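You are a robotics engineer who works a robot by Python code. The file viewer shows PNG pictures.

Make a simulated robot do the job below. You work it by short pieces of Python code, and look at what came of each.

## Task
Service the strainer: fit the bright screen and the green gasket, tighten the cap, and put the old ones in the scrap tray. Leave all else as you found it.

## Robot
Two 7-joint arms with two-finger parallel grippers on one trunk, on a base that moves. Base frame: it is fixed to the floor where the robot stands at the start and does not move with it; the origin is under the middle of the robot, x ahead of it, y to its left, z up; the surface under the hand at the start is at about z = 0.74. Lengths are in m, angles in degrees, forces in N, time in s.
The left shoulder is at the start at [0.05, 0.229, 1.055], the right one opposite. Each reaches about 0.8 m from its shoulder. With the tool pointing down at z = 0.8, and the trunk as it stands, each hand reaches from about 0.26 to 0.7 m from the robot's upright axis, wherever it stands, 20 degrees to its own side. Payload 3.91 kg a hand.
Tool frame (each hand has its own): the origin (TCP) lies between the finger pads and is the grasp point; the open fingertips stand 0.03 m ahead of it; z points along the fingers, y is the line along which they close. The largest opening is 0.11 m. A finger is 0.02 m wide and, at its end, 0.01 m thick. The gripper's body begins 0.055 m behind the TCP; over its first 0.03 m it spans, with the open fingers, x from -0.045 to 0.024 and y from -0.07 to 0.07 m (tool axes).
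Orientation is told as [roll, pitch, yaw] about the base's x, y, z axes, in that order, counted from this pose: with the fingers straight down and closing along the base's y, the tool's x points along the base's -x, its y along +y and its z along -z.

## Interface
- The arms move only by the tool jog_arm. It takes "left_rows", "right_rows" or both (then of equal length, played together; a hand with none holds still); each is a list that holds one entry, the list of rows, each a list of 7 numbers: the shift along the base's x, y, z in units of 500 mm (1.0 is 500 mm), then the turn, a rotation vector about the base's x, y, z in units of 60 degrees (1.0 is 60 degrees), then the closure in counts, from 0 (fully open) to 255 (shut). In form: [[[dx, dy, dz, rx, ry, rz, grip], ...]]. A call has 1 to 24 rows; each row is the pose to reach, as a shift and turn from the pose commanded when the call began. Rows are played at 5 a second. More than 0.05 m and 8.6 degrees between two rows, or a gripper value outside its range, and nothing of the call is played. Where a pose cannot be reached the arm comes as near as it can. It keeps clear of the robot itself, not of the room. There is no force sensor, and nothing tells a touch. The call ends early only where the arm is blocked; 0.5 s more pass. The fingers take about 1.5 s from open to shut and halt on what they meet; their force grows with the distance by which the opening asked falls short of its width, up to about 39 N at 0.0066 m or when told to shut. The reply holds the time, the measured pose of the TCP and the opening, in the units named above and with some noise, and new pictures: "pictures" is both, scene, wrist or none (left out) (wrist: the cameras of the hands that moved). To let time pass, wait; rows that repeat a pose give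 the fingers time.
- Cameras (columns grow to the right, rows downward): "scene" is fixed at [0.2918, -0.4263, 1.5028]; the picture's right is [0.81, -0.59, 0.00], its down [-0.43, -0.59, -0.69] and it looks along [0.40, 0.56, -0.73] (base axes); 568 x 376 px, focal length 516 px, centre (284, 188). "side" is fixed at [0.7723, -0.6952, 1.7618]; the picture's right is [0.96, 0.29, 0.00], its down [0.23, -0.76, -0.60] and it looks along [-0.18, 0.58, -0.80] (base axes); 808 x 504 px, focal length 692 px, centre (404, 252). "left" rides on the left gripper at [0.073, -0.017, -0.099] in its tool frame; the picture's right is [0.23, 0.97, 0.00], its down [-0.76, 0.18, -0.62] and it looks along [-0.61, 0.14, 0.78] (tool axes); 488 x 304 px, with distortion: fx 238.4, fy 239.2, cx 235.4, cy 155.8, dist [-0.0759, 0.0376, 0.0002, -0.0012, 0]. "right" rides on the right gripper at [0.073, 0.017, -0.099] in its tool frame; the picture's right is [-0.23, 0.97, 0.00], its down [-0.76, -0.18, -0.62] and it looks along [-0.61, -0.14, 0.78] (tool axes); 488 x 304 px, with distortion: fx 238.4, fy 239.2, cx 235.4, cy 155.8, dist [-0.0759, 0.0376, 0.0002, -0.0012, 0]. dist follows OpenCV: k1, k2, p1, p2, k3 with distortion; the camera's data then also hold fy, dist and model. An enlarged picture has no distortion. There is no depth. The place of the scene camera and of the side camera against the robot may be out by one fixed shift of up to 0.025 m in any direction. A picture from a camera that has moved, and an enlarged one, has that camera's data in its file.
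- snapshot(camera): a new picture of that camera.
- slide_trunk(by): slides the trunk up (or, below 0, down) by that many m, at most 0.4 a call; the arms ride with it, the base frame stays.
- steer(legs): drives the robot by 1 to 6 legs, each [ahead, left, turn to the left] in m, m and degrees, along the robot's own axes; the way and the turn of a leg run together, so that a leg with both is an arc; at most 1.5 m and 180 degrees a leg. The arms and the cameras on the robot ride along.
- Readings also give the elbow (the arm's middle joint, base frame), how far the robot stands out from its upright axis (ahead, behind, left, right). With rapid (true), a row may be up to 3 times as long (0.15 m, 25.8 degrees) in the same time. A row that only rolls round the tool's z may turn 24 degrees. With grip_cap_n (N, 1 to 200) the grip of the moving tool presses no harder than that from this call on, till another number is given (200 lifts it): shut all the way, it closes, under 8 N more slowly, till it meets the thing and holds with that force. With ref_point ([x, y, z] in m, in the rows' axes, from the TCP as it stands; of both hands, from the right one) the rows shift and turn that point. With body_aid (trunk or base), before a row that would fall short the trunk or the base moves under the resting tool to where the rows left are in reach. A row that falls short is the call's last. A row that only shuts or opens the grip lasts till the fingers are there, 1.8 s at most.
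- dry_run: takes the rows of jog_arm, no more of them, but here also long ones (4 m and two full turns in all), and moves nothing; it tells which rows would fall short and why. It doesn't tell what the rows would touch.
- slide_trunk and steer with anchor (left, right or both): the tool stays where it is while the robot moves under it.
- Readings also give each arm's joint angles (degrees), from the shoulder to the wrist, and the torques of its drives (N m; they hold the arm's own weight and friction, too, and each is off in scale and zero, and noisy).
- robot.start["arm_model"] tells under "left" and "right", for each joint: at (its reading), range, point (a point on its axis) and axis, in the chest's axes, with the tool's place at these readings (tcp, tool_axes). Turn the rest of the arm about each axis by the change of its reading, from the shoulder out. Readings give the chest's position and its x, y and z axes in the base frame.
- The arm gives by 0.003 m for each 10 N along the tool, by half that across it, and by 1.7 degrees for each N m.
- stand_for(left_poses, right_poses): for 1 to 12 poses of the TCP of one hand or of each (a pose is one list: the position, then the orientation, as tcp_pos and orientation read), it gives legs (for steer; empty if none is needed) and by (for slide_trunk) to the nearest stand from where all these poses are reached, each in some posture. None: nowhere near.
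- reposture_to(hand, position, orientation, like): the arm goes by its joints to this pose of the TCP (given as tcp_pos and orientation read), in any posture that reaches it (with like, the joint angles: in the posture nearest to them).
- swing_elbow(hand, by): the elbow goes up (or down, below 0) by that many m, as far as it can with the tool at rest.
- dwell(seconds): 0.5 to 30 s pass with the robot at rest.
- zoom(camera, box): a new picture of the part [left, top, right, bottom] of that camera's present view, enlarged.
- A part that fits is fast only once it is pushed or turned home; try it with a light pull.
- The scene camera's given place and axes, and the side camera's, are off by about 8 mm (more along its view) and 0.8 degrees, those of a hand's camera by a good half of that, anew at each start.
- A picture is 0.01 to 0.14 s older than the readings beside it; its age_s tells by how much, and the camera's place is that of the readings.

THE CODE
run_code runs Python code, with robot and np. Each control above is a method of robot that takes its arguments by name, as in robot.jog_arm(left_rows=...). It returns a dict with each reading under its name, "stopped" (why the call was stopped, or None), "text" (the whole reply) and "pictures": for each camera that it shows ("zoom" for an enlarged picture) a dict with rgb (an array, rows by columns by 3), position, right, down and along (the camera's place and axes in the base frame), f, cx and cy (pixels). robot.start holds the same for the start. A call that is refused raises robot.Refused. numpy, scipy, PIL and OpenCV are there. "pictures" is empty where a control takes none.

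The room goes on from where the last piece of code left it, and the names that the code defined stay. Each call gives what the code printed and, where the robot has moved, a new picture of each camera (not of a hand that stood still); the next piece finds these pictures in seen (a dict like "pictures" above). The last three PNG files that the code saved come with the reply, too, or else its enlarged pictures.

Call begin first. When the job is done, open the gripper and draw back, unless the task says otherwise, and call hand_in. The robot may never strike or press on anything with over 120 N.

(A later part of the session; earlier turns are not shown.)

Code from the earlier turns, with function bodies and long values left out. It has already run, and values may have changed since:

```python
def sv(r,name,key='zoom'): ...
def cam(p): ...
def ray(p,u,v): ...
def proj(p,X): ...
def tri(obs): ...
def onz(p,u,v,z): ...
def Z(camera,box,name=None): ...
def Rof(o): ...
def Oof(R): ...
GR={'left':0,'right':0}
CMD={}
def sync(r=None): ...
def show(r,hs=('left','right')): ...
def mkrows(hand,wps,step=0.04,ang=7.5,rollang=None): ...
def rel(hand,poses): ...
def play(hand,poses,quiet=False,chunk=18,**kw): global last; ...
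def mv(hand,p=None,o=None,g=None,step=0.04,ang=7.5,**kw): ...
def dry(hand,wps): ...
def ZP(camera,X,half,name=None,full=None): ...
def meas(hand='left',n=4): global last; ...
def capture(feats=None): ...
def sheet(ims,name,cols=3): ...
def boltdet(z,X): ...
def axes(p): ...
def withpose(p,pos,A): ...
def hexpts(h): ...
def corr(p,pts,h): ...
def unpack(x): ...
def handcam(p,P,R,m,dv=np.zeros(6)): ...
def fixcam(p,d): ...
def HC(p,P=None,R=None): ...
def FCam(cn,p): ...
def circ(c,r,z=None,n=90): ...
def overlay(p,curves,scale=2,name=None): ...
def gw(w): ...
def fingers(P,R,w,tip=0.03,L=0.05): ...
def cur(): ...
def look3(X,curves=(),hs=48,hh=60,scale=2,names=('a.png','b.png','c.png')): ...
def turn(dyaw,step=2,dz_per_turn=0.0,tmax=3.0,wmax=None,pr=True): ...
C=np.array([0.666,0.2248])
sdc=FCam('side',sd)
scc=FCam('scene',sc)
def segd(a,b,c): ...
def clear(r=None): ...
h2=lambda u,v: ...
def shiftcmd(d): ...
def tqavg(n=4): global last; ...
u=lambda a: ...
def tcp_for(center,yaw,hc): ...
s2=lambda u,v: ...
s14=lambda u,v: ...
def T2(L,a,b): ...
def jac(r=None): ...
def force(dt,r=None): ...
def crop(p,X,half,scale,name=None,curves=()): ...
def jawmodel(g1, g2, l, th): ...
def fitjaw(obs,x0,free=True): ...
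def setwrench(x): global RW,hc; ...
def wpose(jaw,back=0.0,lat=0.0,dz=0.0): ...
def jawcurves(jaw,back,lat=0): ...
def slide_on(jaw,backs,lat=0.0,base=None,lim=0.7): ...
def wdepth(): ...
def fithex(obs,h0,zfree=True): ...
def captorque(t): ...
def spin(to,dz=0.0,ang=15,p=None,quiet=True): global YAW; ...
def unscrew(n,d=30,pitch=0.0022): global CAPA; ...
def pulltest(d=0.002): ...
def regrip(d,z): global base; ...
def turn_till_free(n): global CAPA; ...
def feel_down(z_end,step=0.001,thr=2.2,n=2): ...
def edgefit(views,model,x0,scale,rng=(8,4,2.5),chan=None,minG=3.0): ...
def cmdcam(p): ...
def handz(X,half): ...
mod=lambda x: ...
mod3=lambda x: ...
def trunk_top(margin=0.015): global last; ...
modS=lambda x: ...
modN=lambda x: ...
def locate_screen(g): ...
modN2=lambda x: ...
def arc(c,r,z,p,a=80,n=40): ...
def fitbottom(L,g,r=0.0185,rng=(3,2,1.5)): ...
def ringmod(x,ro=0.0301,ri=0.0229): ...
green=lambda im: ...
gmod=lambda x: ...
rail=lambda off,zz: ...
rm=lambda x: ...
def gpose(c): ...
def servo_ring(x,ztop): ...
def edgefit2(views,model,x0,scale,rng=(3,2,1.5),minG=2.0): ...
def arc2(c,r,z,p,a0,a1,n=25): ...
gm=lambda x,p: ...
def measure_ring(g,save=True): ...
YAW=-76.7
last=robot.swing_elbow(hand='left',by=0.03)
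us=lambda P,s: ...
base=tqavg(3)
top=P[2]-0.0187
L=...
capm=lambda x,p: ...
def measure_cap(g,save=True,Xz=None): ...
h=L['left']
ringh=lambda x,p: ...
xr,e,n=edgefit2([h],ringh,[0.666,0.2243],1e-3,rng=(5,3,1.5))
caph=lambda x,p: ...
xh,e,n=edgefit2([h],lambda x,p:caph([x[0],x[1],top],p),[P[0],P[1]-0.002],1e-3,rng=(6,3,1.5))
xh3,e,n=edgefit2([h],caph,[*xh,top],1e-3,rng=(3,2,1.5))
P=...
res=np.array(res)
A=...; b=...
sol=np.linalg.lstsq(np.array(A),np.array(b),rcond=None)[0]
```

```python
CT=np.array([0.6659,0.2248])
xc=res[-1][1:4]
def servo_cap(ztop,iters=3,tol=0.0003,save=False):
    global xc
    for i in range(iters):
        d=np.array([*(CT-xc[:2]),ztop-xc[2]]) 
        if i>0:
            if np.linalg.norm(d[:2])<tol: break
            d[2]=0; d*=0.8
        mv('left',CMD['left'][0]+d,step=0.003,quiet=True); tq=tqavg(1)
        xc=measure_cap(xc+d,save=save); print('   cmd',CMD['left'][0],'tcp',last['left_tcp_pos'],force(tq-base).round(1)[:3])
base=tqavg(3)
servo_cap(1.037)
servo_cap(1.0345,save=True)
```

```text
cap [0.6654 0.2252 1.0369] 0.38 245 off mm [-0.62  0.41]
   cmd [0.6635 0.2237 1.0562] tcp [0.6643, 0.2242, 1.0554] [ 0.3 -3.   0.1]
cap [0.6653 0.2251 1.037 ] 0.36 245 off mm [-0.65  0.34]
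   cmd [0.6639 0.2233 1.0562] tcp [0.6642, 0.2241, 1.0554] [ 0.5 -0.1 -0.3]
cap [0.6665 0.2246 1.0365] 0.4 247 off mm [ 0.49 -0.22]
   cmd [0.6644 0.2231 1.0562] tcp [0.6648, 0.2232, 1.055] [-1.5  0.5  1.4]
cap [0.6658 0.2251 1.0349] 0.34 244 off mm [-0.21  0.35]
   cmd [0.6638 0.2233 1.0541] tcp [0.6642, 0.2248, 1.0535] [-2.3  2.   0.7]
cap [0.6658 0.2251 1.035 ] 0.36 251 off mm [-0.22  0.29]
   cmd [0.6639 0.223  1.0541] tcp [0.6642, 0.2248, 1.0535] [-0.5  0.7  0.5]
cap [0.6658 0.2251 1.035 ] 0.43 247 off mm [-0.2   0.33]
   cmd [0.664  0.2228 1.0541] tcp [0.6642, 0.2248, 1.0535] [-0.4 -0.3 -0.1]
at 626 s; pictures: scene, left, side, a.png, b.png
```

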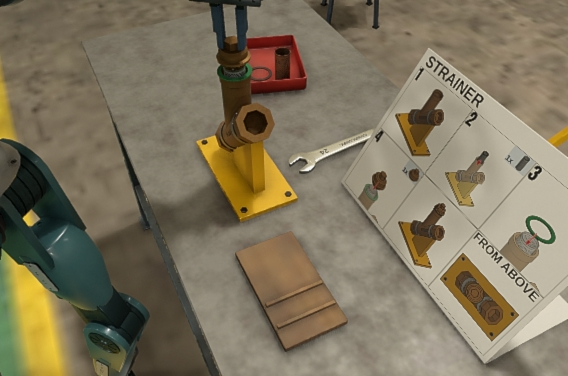

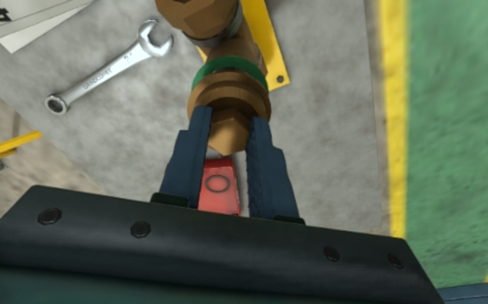

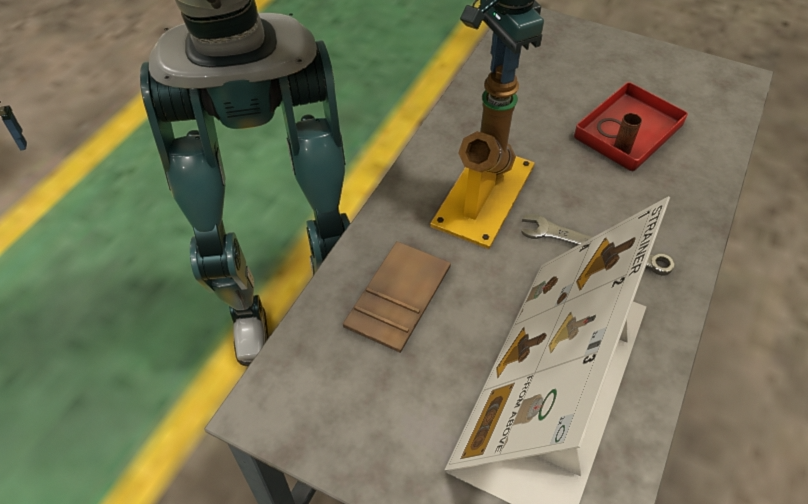

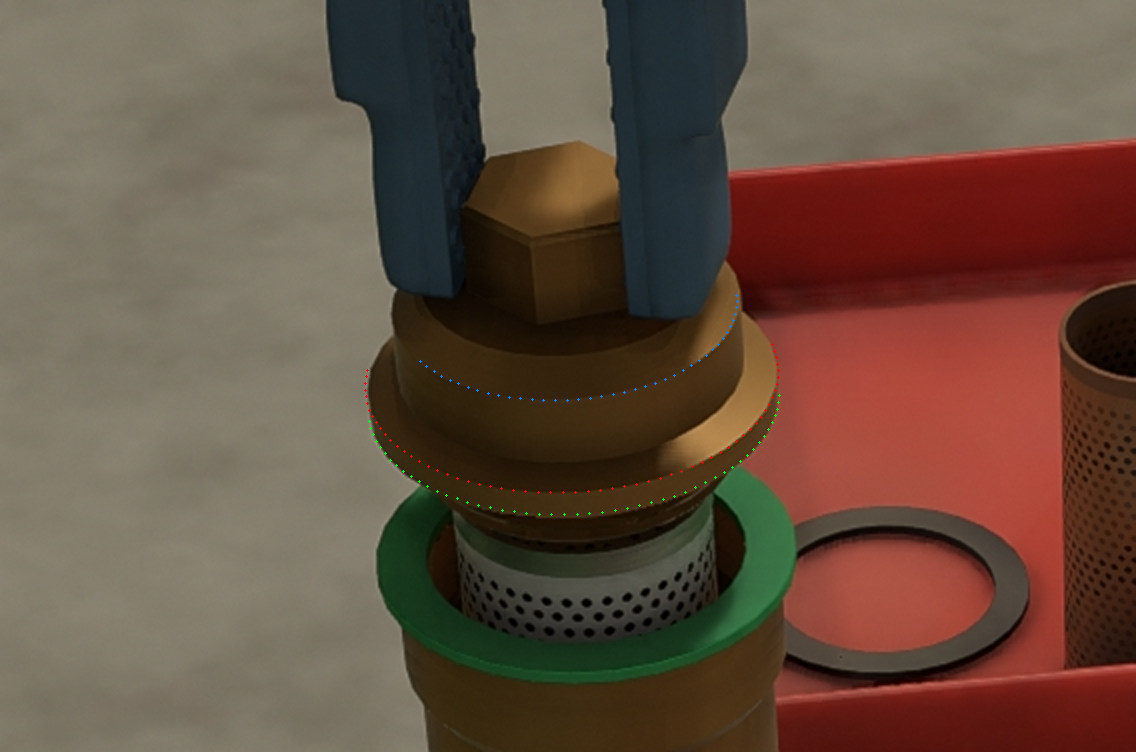

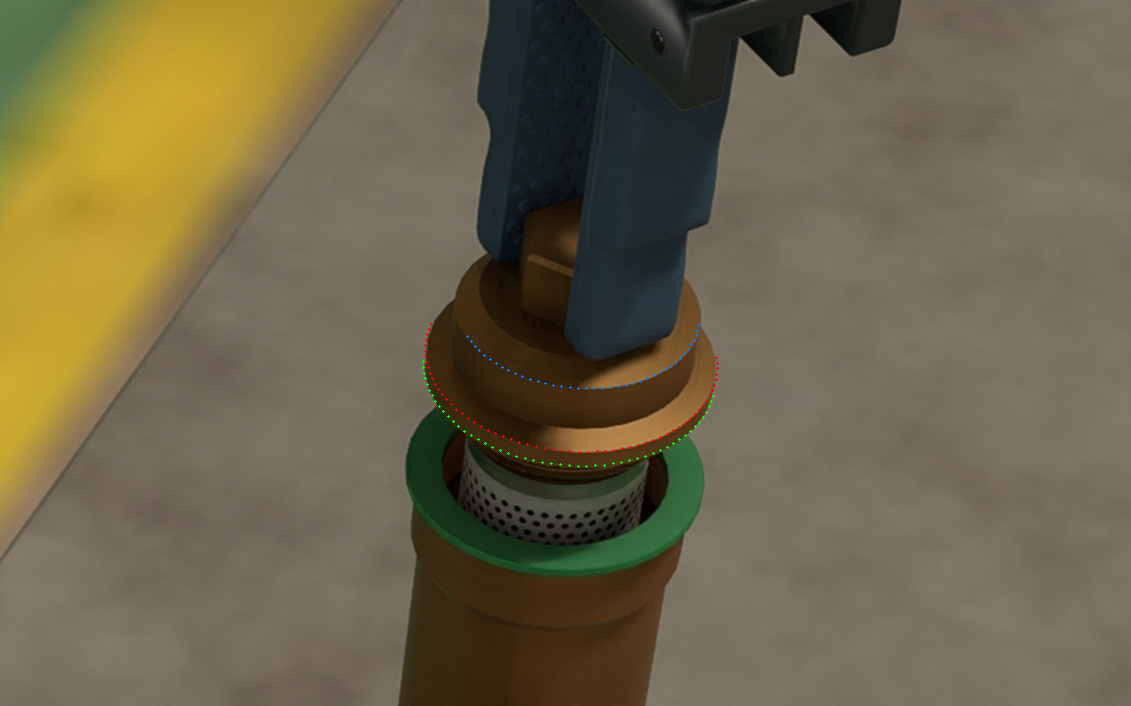

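```python
def step_down(n,dz=0.002,gain=0.5,thr=3.5):
    global xc
    for i in range(n):
        d=np.array([*(gain*(CT-xc[:2])),-dz]); z0=xc[2]
        mv('left',CMD['left'][0]+d,step=0.003,quiet=True); f=force(tqavg(2)-base)
        xc=measure_cap(xc+d,save=(i==n-1)); print('   cmd',CMD['left'][0],'tcp',last['left_tcp_pos'],last['left_orientation'],f.round(1)[:3])
        if f[2]<-thr: print('contact'); measure_cap(xc); break
step_down(6)
```

```text
cap [0.6662 0.2239 1.0324] 0.33 232 off mm [ 0.19 -0.9 ]
   cmd [0.664  0.2226 1.0521] tcp [0.666, 0.2231, 1.0509] [-0.2, 0.1, 43.4] [-1.2  0.9  0.2]
cap [0.666  0.224  1.0306] 0.35 246 off mm [-0.01 -0.81]
   cmd [0.6639 0.2231 1.0501] tcp [0.6638, 0.223, 1.0486] [-0.2, 0.1, 43.4] [-1.6  0.1  1.3]
cap [0.6657 0.2249 1.0288] 0.37 247 off mm [-0.34  0.09]
   cmd [0.6638 0.2235 1.0481] tcp [0.6657, 0.2234, 1.0473] [-0.2, 0.1, 43.4] [-0.8  0.7  0.4]
cap [0.6659 0.2248 1.0265] 0.43 252 off mm [-0.07  0.03]
   cmd [0.664  0.2234 1.0461] tcp [0.6651, 0.2231, 1.0448] [-0.2, 0.1, 43.4] [-1.9 -0.1  0.9]
cap [0.6661 0.2247 1.0247] 0.4 249 off mm [ 0.09 -0.06]
   cmd [0.6639 0.2234 1.0441] tcp [0.6645, 0.2235, 1.0431] [-0.2, 0.1, 43.4] [-1.5  2.   1.8]
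cap [0.6663 0.2248 1.0227] 0.42 250 off mm [ 0.26 -0.01]
   cmd [0.6638 0.2234 1.0421] tcp [0.666, 0.2226, 1.042] [-0.2, 0.1, 43.4] [-1.6  0.3  0.1]
at 635 s; pictures: scene, left, side, a.png, b.png
```

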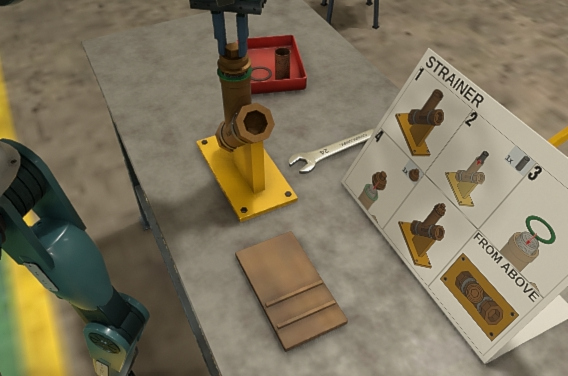

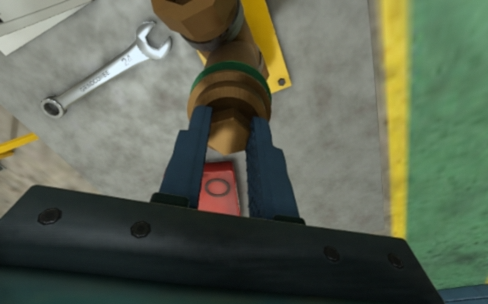

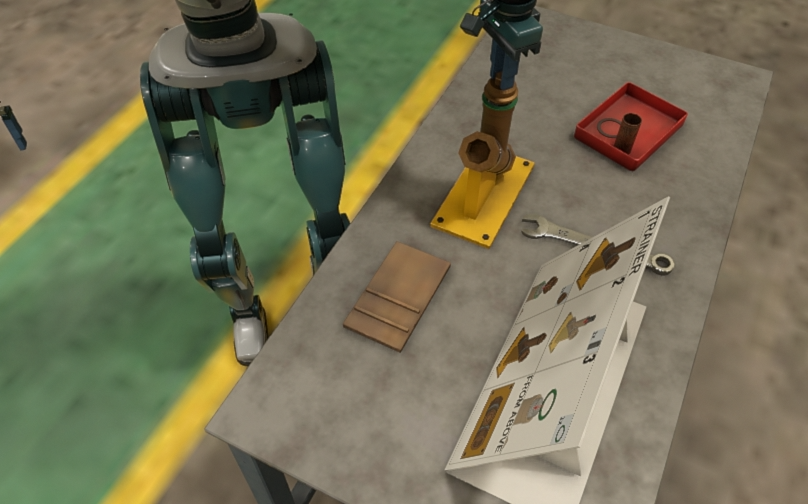

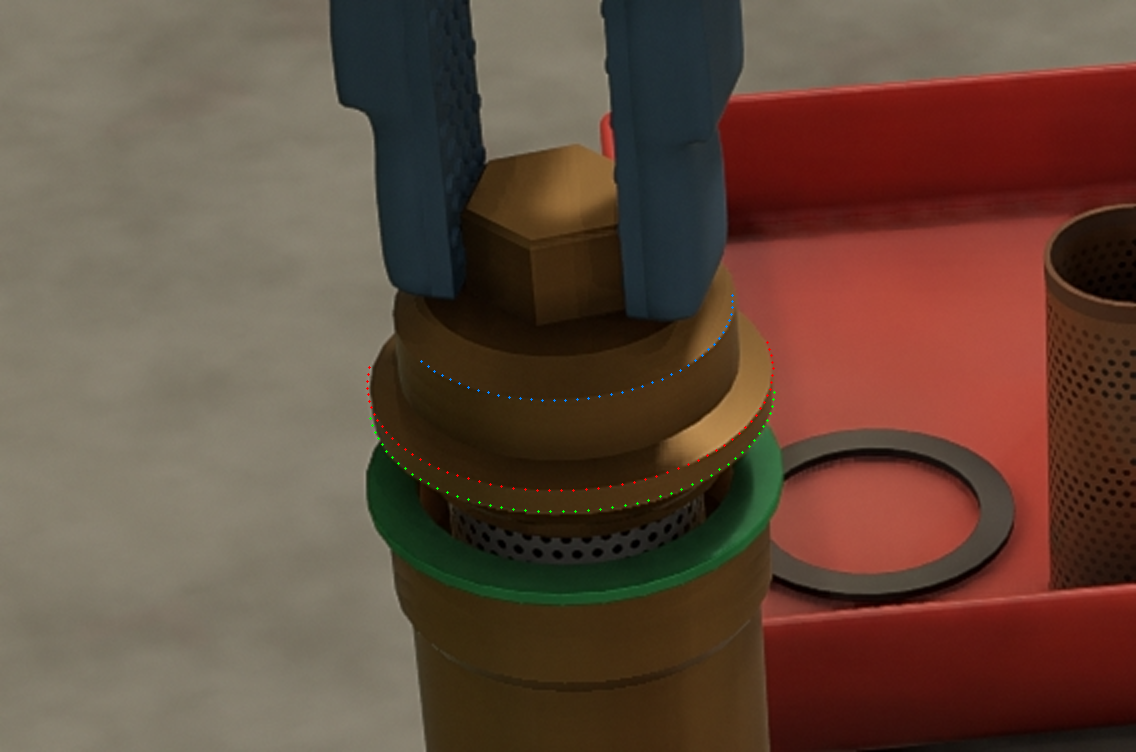

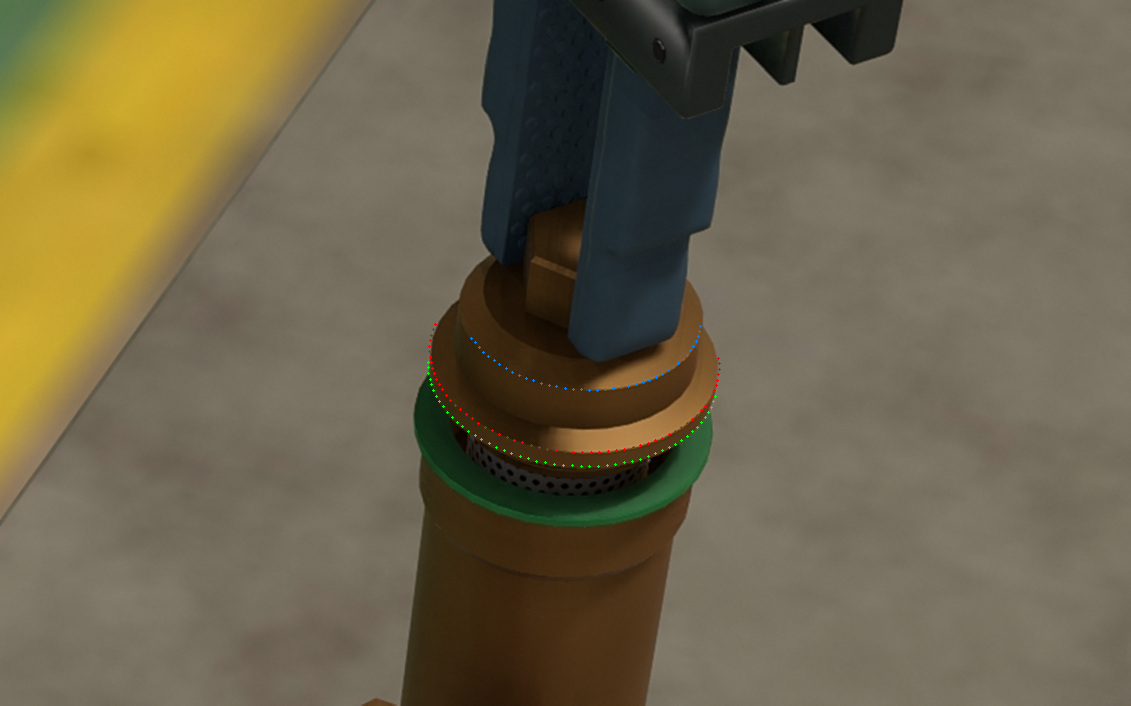

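```python
base=tqavg(4)
step_down(8,dz=0.001,gain=0.4,thr=3.0)
```

```text
cap [0.6664 0.2248 1.0214] 0.41 251 off mm [0.4  0.04]
   cmd [0.6637 0.2234 1.0411] tcp [0.6647, 0.2246, 1.0398] [-0.2, 0.1, 43.4] [0.3 0.2 0.7]
cap [0.6652 0.2249 1.0206] 0.4 241 off mm [-0.8   0.08]
   cmd [0.6635 0.2234 1.0401] tcp [0.6642, 0.2238, 1.039] [-0.2, 0.1, 43.4] [ 0.4  0.6 -0.1]
cap [0.6652 0.2246 1.0202] 0.39 247 off mm [-0.81 -0.16]
   cmd [0.6638 0.2234 1.0391] tcp [0.6641, 0.223, 1.0392] [-0.2, 0.1, 43.4] [ 1.2 -0.5  0.2]
cap [0.6657 0.2249 1.0183] 0.4 248 off mm [-0.27  0.08]
   cmd [0.6641 0.2235 1.0381] tcp [0.664, 0.2239, 1.0366] [-0.2, 0.1, 43.4] [-0.2  0.9  0.5]
cap [0.6658 0.2248 1.0178] 0.44 253 off mm [-0.2  -0.03]
   cmd [0.6641 0.2234 1.0371] tcp [0.665, 0.2244, 1.0364] [-0.2, 0.1, 43.4] [0.1 0.2 0.2]
cap [0.666  0.2248 1.0169] 0.44 258 off mm [-0.02 -0.02]
   cmd [0.6642 0.2234 1.0361] tcp [0.6651, 0.2237, 1.0347] [-0.1, 0.1, 43.4] [-0.9 -0.2  0.3]
cap [0.666  0.2249 1.0168] 0.44 257 off mm [0.02 0.08]
   cmd [0.6641 0.2234 1.0351] tcp [0.6651, 0.2237, 1.0347] [-0.1, 0.1, 43.4] [-0.3  1.5 -1.4]
cap [0.666  0.2248 1.0168] 0.47 262 off mm [-0.01  0.03]
   cmd [0.6641 0.2234 1.0341] tcp [0.6651, 0.2237, 1.0347] [-0.1, 0.1, 43.4] [ 2.1 -0.4 -4.3]
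contact
cap [0.666  0.2248 1.0168] 0.45 260 off mm [-0.03  0.02]
at 649 s; pictures: scene, left, side, a.png, b.png
```

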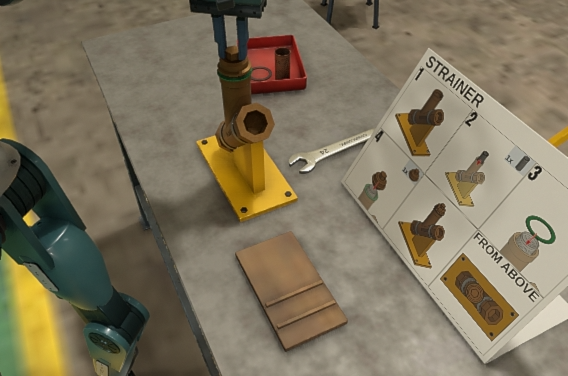

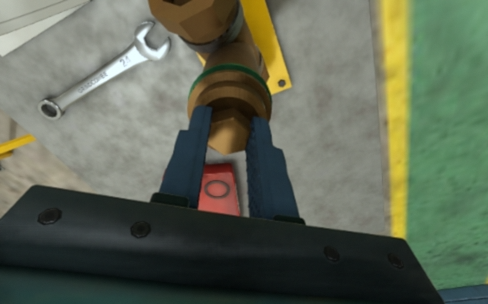

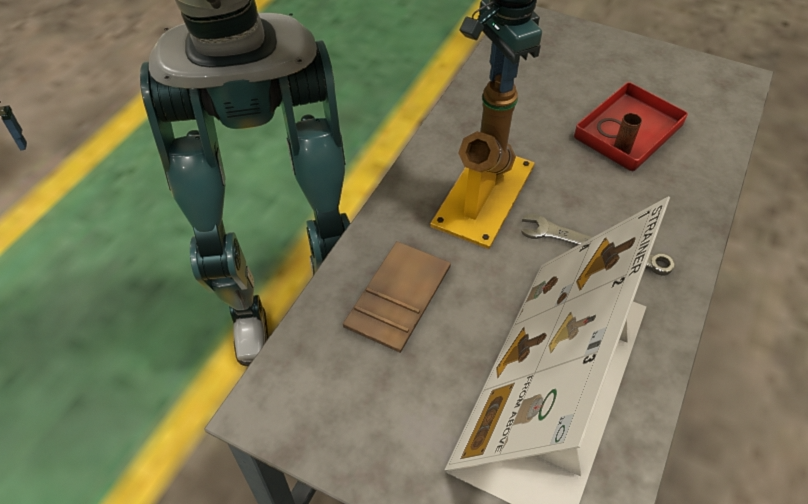

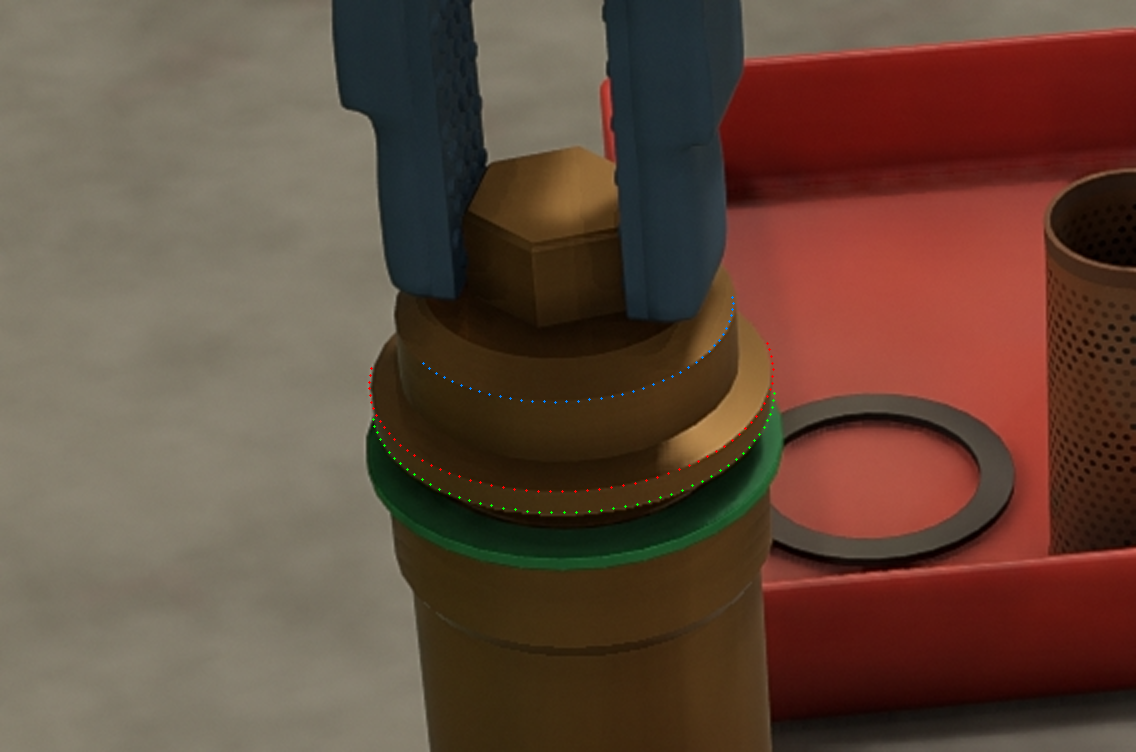

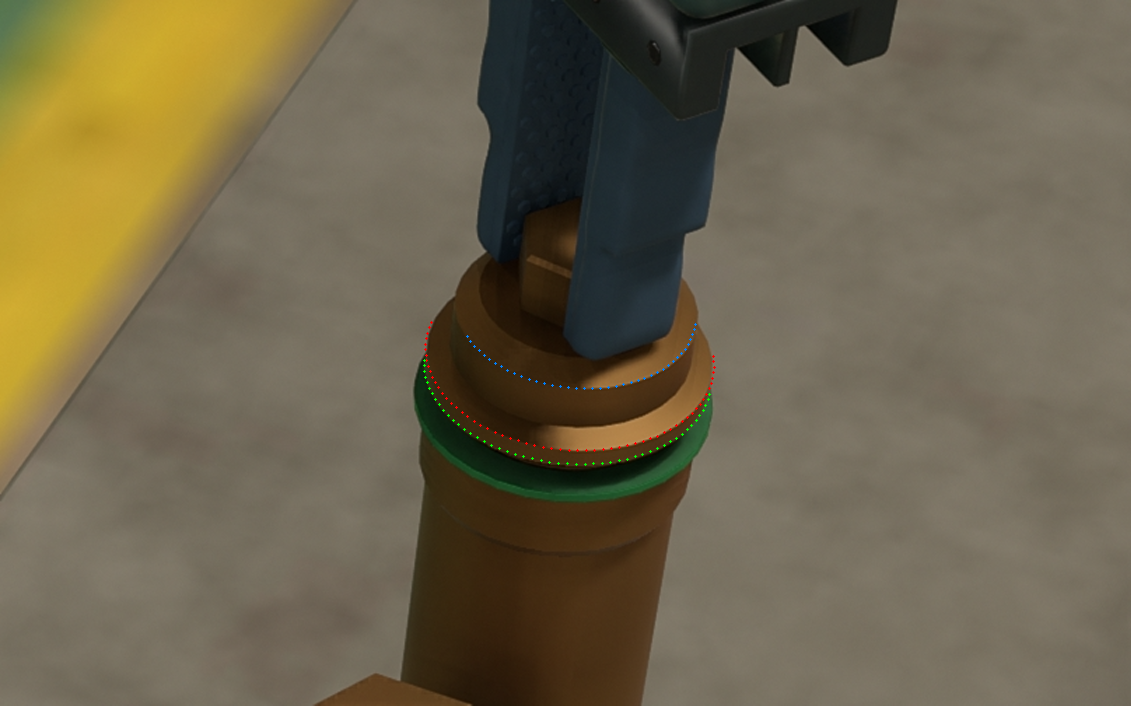

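```python
ECC=0.0012
CC=CMD['left'][0][:2]+ECC*u(YAW)[:2]; print(CC)
TURN=0.0
def screw(n,d=30,pitch=0.002,lim=0.45,meas=True,ang=7.5):
    global YAW,TURN,xc
    for i in range(n):
        p0=CMD['left'][0]; k=max(1,int(np.ceil(d/ang))); poses=[]
        for j in range(1,k+1):
            y=YAW-d*j/k; poses.append((np.array([*(CC-ECC*u(y)[:2]),p0[2]-pitch*d*j/k/360]),Rof([0,0,y]),GR['left']))
        r=play('left',poses,quiet=True); YAW-=d; TURN+=d
        t=tqavg(1)-base; f=force(t)
        print(round(TURN),'yaw',round(YAW,1),last['left_orientation'][2],'z',round(CMD['left'][0][2],4),'t7',round(t[6],2),f.round(1)[:3],last['left_width'],r['stopped'],end=' ')
        if meas: xc=measure_cap(xc-[0,0,pitch*d/360],save=False)
        else: print()
        if abs(t[6])>lim or abs(f[2])>14: print('check'); break
screw(4)
xc=measure_cap(xc)
```

```text
[0.665  0.2242]
30 yaw 13.3 13.3 z 1.0339 t7 -0.09 [-0.2  1.4 -4.8] 0.0233 None cap [0.666  0.2248 1.0166] 0.42 252 off mm [0.02 0.01]
60 yaw -16.7 -16.7 z 1.0338 t7 -0.02 [-0.8  2.  -4.2] 0.0233 None cap [0.666  0.2248 1.0165] 0.47 250 off mm [-0.01 -0.04]
90 yaw -46.7 -46.6 z 1.0336 t7 -0.08 [-0.9  3.9 -6.9] 0.0233 None cap [0.666  0.2249 1.0162] 0.47 262 off mm [0.01 0.09]
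120 yaw -76.7 -76.4 z 1.0334 t7 -0.07 [-2.9  1.2 -8.1] 0.0233 None cap [0.666  0.2248 1.016 ] 0.42 256 off mm [-0.01  0.01]
cap [0.666  0.2248 1.0161] 0.44 257 off mm [-0.01 -0.03]
at 656 s; pictures: scene, left, side, a.png, b.png
```

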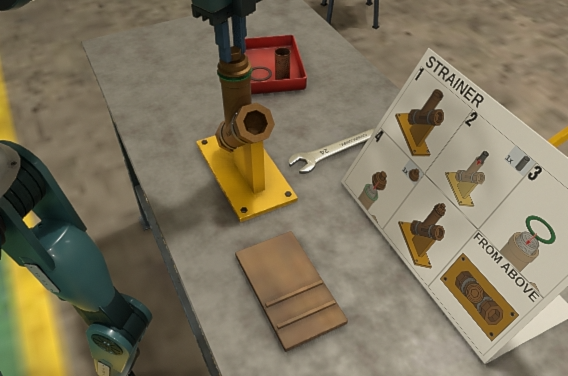

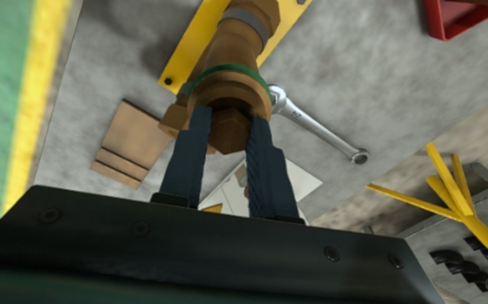

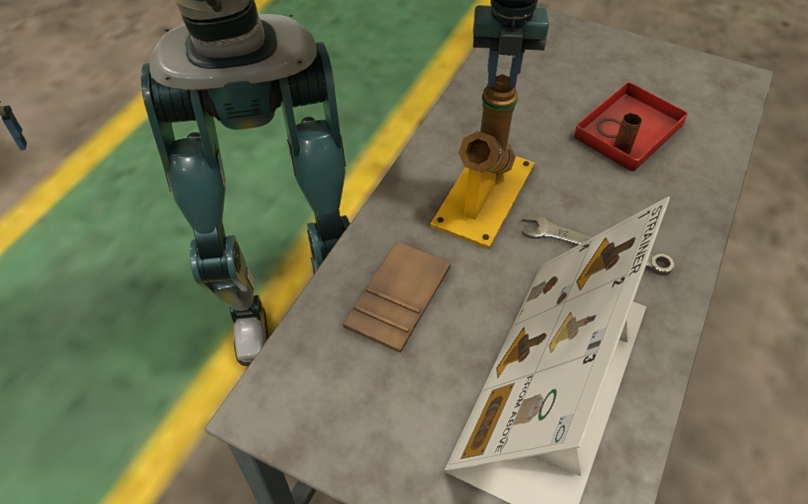

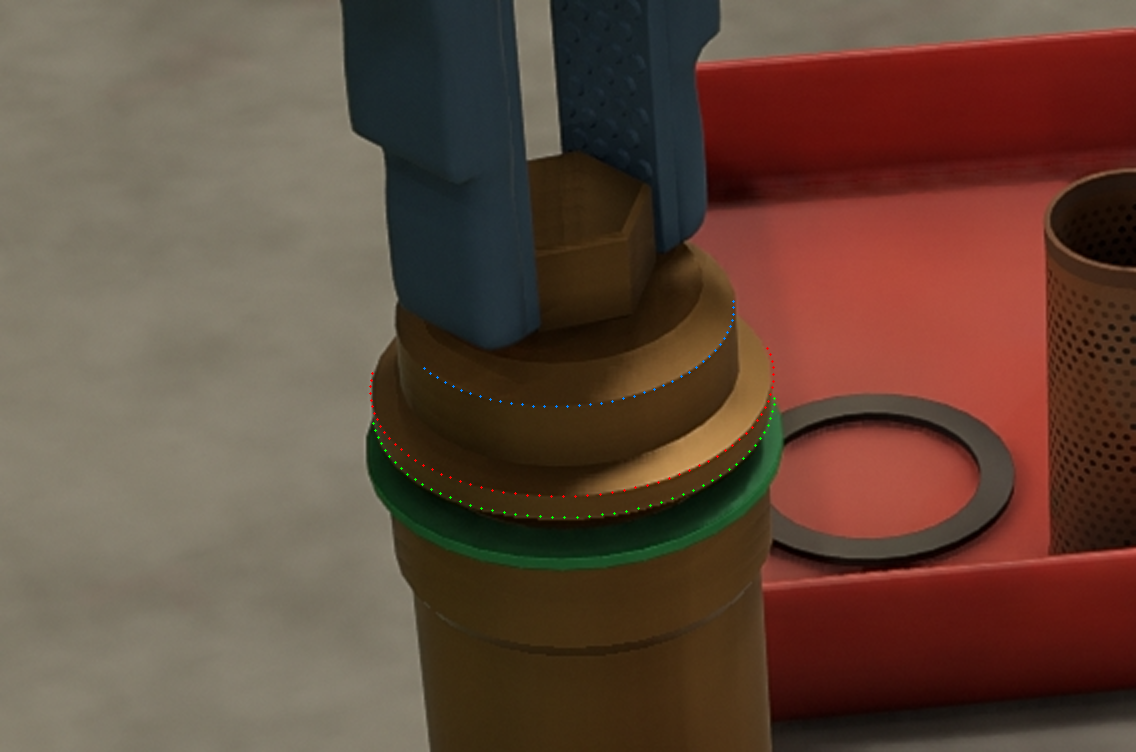

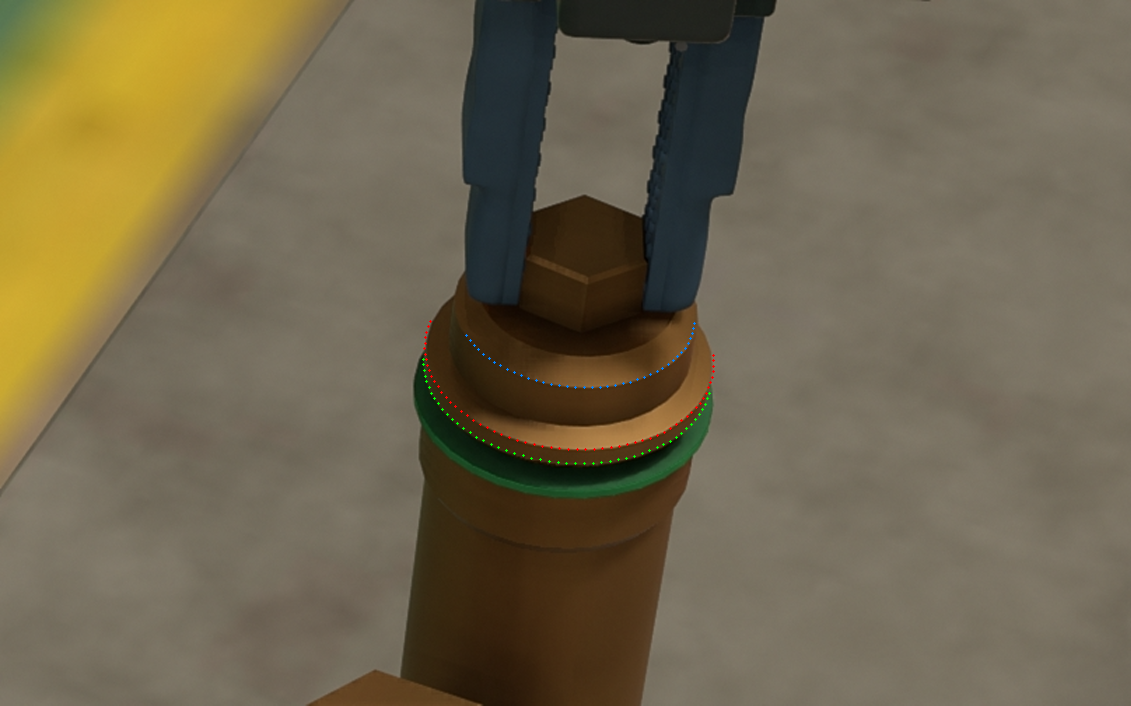

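```python
mv('left',CMD['left'][0]+[0,0,0.001],quiet=True)
screw(5)
print(last['left_joint angles'])
def regrip2(to,z):
    global base,ECC
    mv('left',g=gw(0.040),quiet=True); ECC=0.0
    mv('left',[*CC,z],quiet=True); spin(to,ang=20); base=tqavg(3)
    mv('left',g=255); t=tqavg(2)-base; print(t.round(2),force(t).round(1))
print(CMD['left'][0],xc)
```

```text
150 yaw -106.7 -106.5 z 1.0343 t7 -0.09 [-3.5  0.1 -4.8] 0.0233 None cap [0.666  0.2249 1.0158] 0.43 249 off mm [-0.02  0.06]
180 yaw -136.7 -136.8 z 1.0341 t7 -0.04 [-3.8  3.6 -2.3] 0.0233 None cap [0.666  0.2248 1.0157] 0.43 251 off mm [-0.01 -0.03]
210 yaw -166.7 -166.5 z 1.0339 t7 -0.03 [-3.9  3.1 -4.7] 0.0233 None cap [0.666  0.2247 1.0156] 0.42 256 off mm [-0.01 -0.08]
240 yaw -196.7 163.4 z 1.0338 t7 -0.06 [-4.8  3.9 -2.7] 0.0233 None cap [0.6659 0.2244 1.0156] 0.43 234 off mm [-0.13 -0.35]
270 yaw -226.7 133.2 z 1.0336 t7 -0.02 [-2.5  5.7 -4.1] 0.0233 None cap [0.6659 0.2246 1.0153] 0.45 261 off mm [-0.08 -0.21]
[94.0, 113.0, -100.8, 132.7, 83.9, -85.8, -145.6]
[0.6658 0.2234 1.0336] [0.6659 0.2246 1.0153]
at 664 s; pictures: scene, left, side, 1524_zoom.png, 1527_zoom.png, 1528_zoom.png
```

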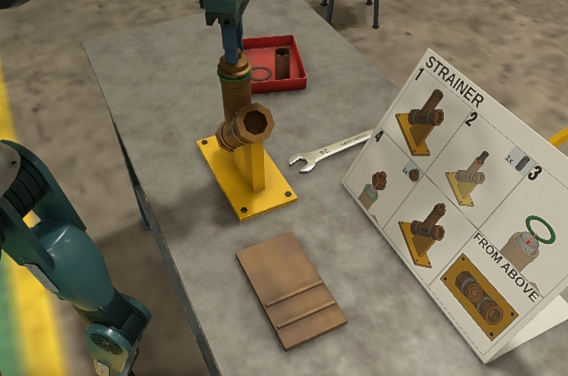

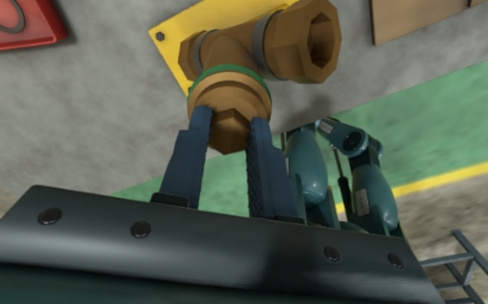

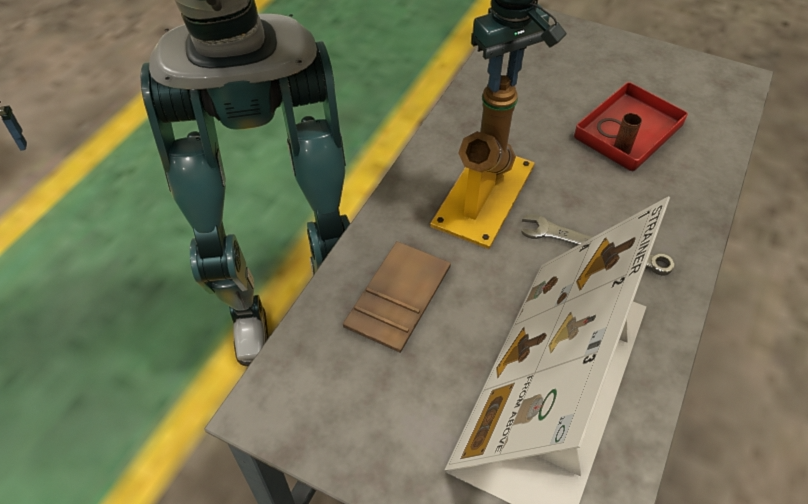

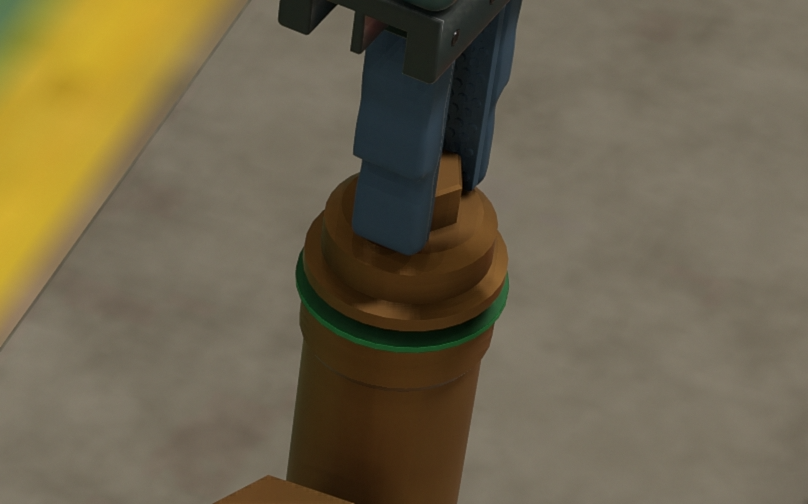

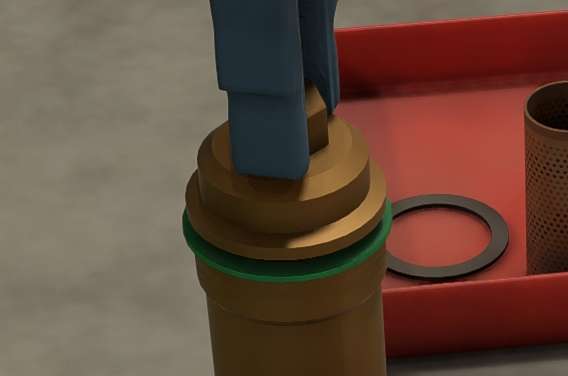

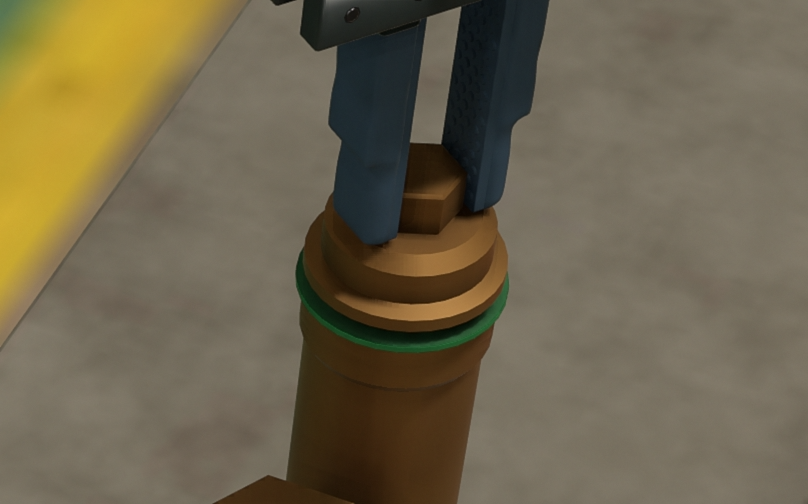

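```python
mv('left',CMD['left'][0]+[0,0,0.001],quiet=True)
CC=CC+[0.0003,-0.0002]
regrip2(73.3,1.0346)
screw(10,meas=False)
xc=measure_cap(xc-[0,0,0.0017])
```

```text
left [0.6662 0.2245 1.034 ] [ 0.   0.  73.1] w 0.0237 q [ 101.2  113.8 -105.8  132.9   82.8  -89.   154.2] tq [ 1.09 -2.15  5.7   1.39  0.07  0.02  0.02]
[ 0.09  0.    0.1  -0.06 -0.05  0.05 -0.01] [ 0.3 -0.   0.1 -0.  -0.  -0. ]
300 yaw 43.3 43.3 z 1.0344 t7 -0.07 [ 3.6  0.5 -0.7] 0.0237 None 
330 yaw 13.3 13.2 z 1.0343 t7 -0.02 [3.7 3.2 0.4] 0.0237 None 
360 yaw -16.7 -16.9 z 1.0341 t7 -0.11 [ 3.9 -0.5 -2.4] 0.0237 None 
390 yaw -46.7 -46.6 z 1.0339 t7 -0.06 [ 1.2 -2.9 -1.7] 0.0237 None 
420 yaw -76.7 -76.5 z 1.0338 t7 -0.05 [ 1.2  1.3 -0.7] 0.0237 None 
450 yaw -106.7 -106.7 z 1.0336 t7 -0.02 [ 1.6 -0.1 -0.4] 0.0237 None 
480 yaw -136.7 -136.6 z 1.0334 t7 -0.04 [-1.5  2.2 -2.6] 0.0237 None 
510 yaw -166.7 -166.7 z 1.0333 t7 -0.08 [-4.7  4.6 -0.6] 0.0237 None 
540 yaw -196.7 163.1 z 1.0331 t7 0.02 [1.7 8.  1.3] 0.0237 None 
570 yaw -226.7 133.5 z 1.0329 t7 -0.02 [0.7 9.6 1. ] 0.0237 None 
cap [0.666  0.2248 1.0132] 0.46 259 off mm [-0.05 -0.04]
at 690 s; pictures: scene, side, a.png, b.png
```

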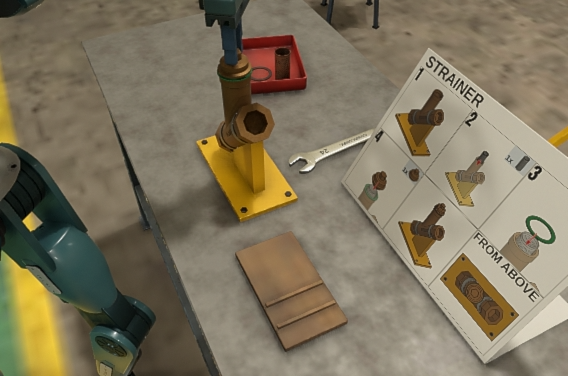

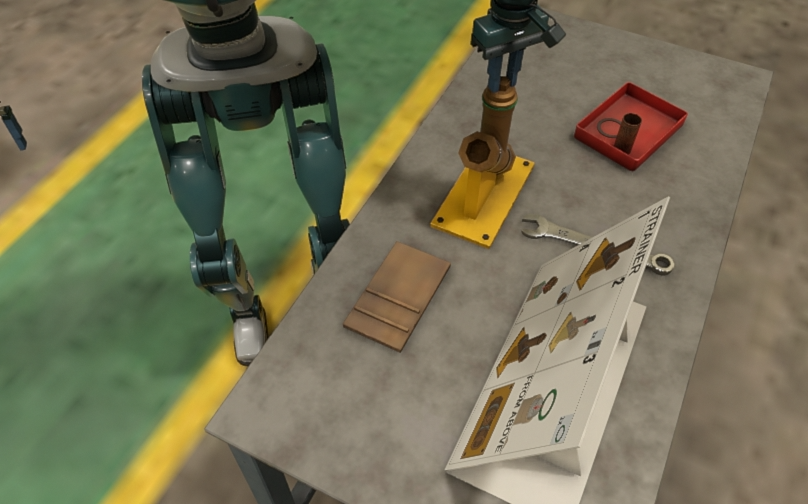

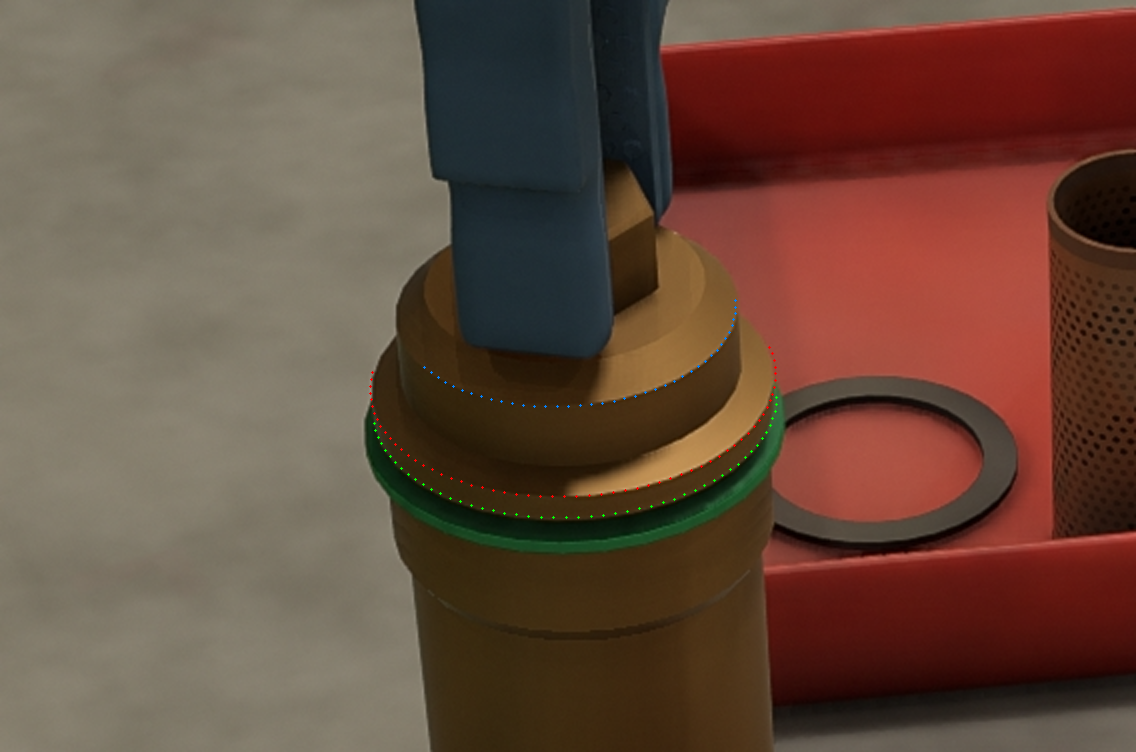

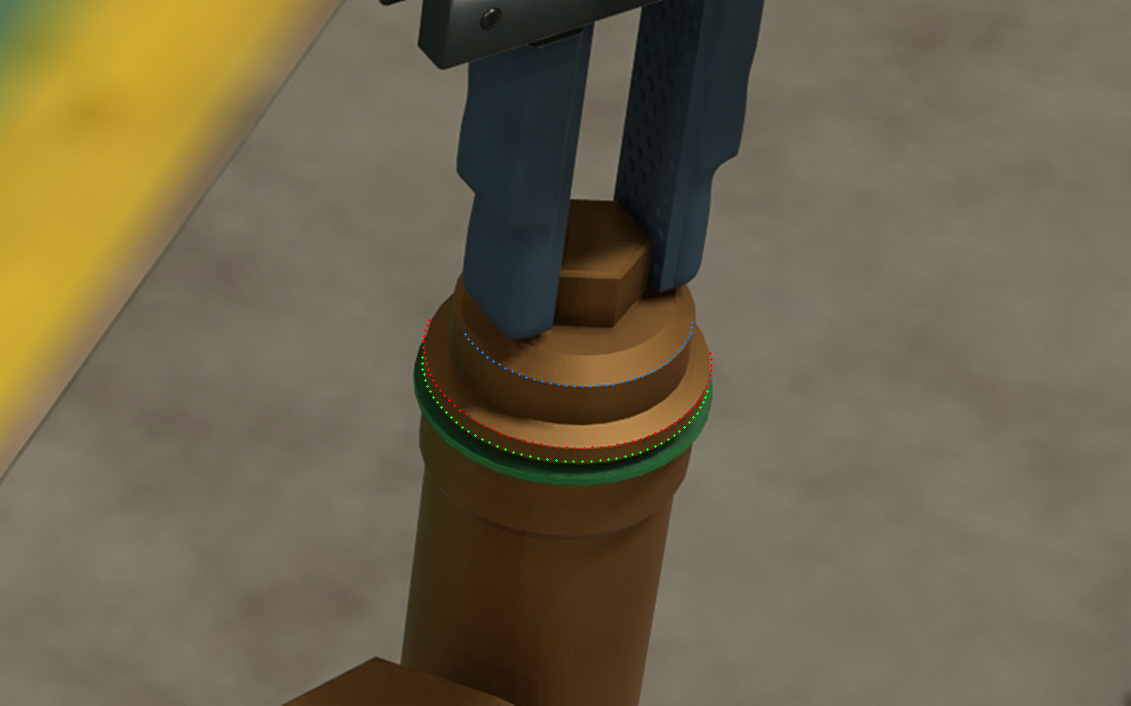

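```python
CC=CC+[0,-0.0003]
regrip2(73.3,1.0325)
screw(10,meas=False,pitch=0.0022)
xc=measure_cap(xc-[0,0,0.0018])
```

```text
left [0.6656 0.2251 1.0312] [-0.2 -0.1 73.3] w 0.0237 q [ 74.3 113.3 -83.6 133.2  88.8 -79.9 155. ] tq [ 0.95  2.02  5.64  0.26 -0.02  0.05  0.04]
[-0.24  0.05  0.11 -0.34 -0.02 -0.02 -0.03] [ 1.2 -0.1  0.   0.   0.2 -0. ]
600 yaw 43.3 43.3 z 1.0323 t7 0.04 [ 0.3 -2.6  0.1] 0.0235 None 
630 yaw 13.3 13.2 z 1.0321 t7 -0.04 [ 0.3 -2.8 -0.2] 0.0235 None 
660 yaw -16.7 -16.7 z 1.0319 t7 -0.09 [-0.8 -3.8 -0.1] 0.0235 None 
690 yaw -46.7 -46.8 z 1.0318 t7 -0.08 [-3.7 -3.1 -0.3] 0.0235 None 
720 yaw -76.7 -76.8 z 1.0316 t7 -0.03 [ 2.1 -4.9  1. ] 0.0235 None 
750 yaw -106.7 -106.4 z 1.0314 t7 -0.04 [-2.1 -3.2 -0.7] 0.0235 None 
780 yaw -136.7 -136.7 z 1.0312 t7 -0.08 [-0.2 -2.9 -0.9] 0.0235 None 
810 yaw -166.7 -166.8 z 1.031 t7 0.08 [-2.8  1.5  1.6] 0.0235 None 
840 yaw -196.7 163.5 z 1.0308 t7 -0.05 [-0.9 -1.2  0.7] 0.0235 None 
870 yaw -226.7 133.3 z 1.0307 t7 -0.02 [-3.4 -1.5  0.6] 0.0235 None 
cap [0.666  0.2248 1.0113] 0.46 279 off mm [-0.05 -0.01]
at 714 s; pictures: scene, side, a.png, b.png
```

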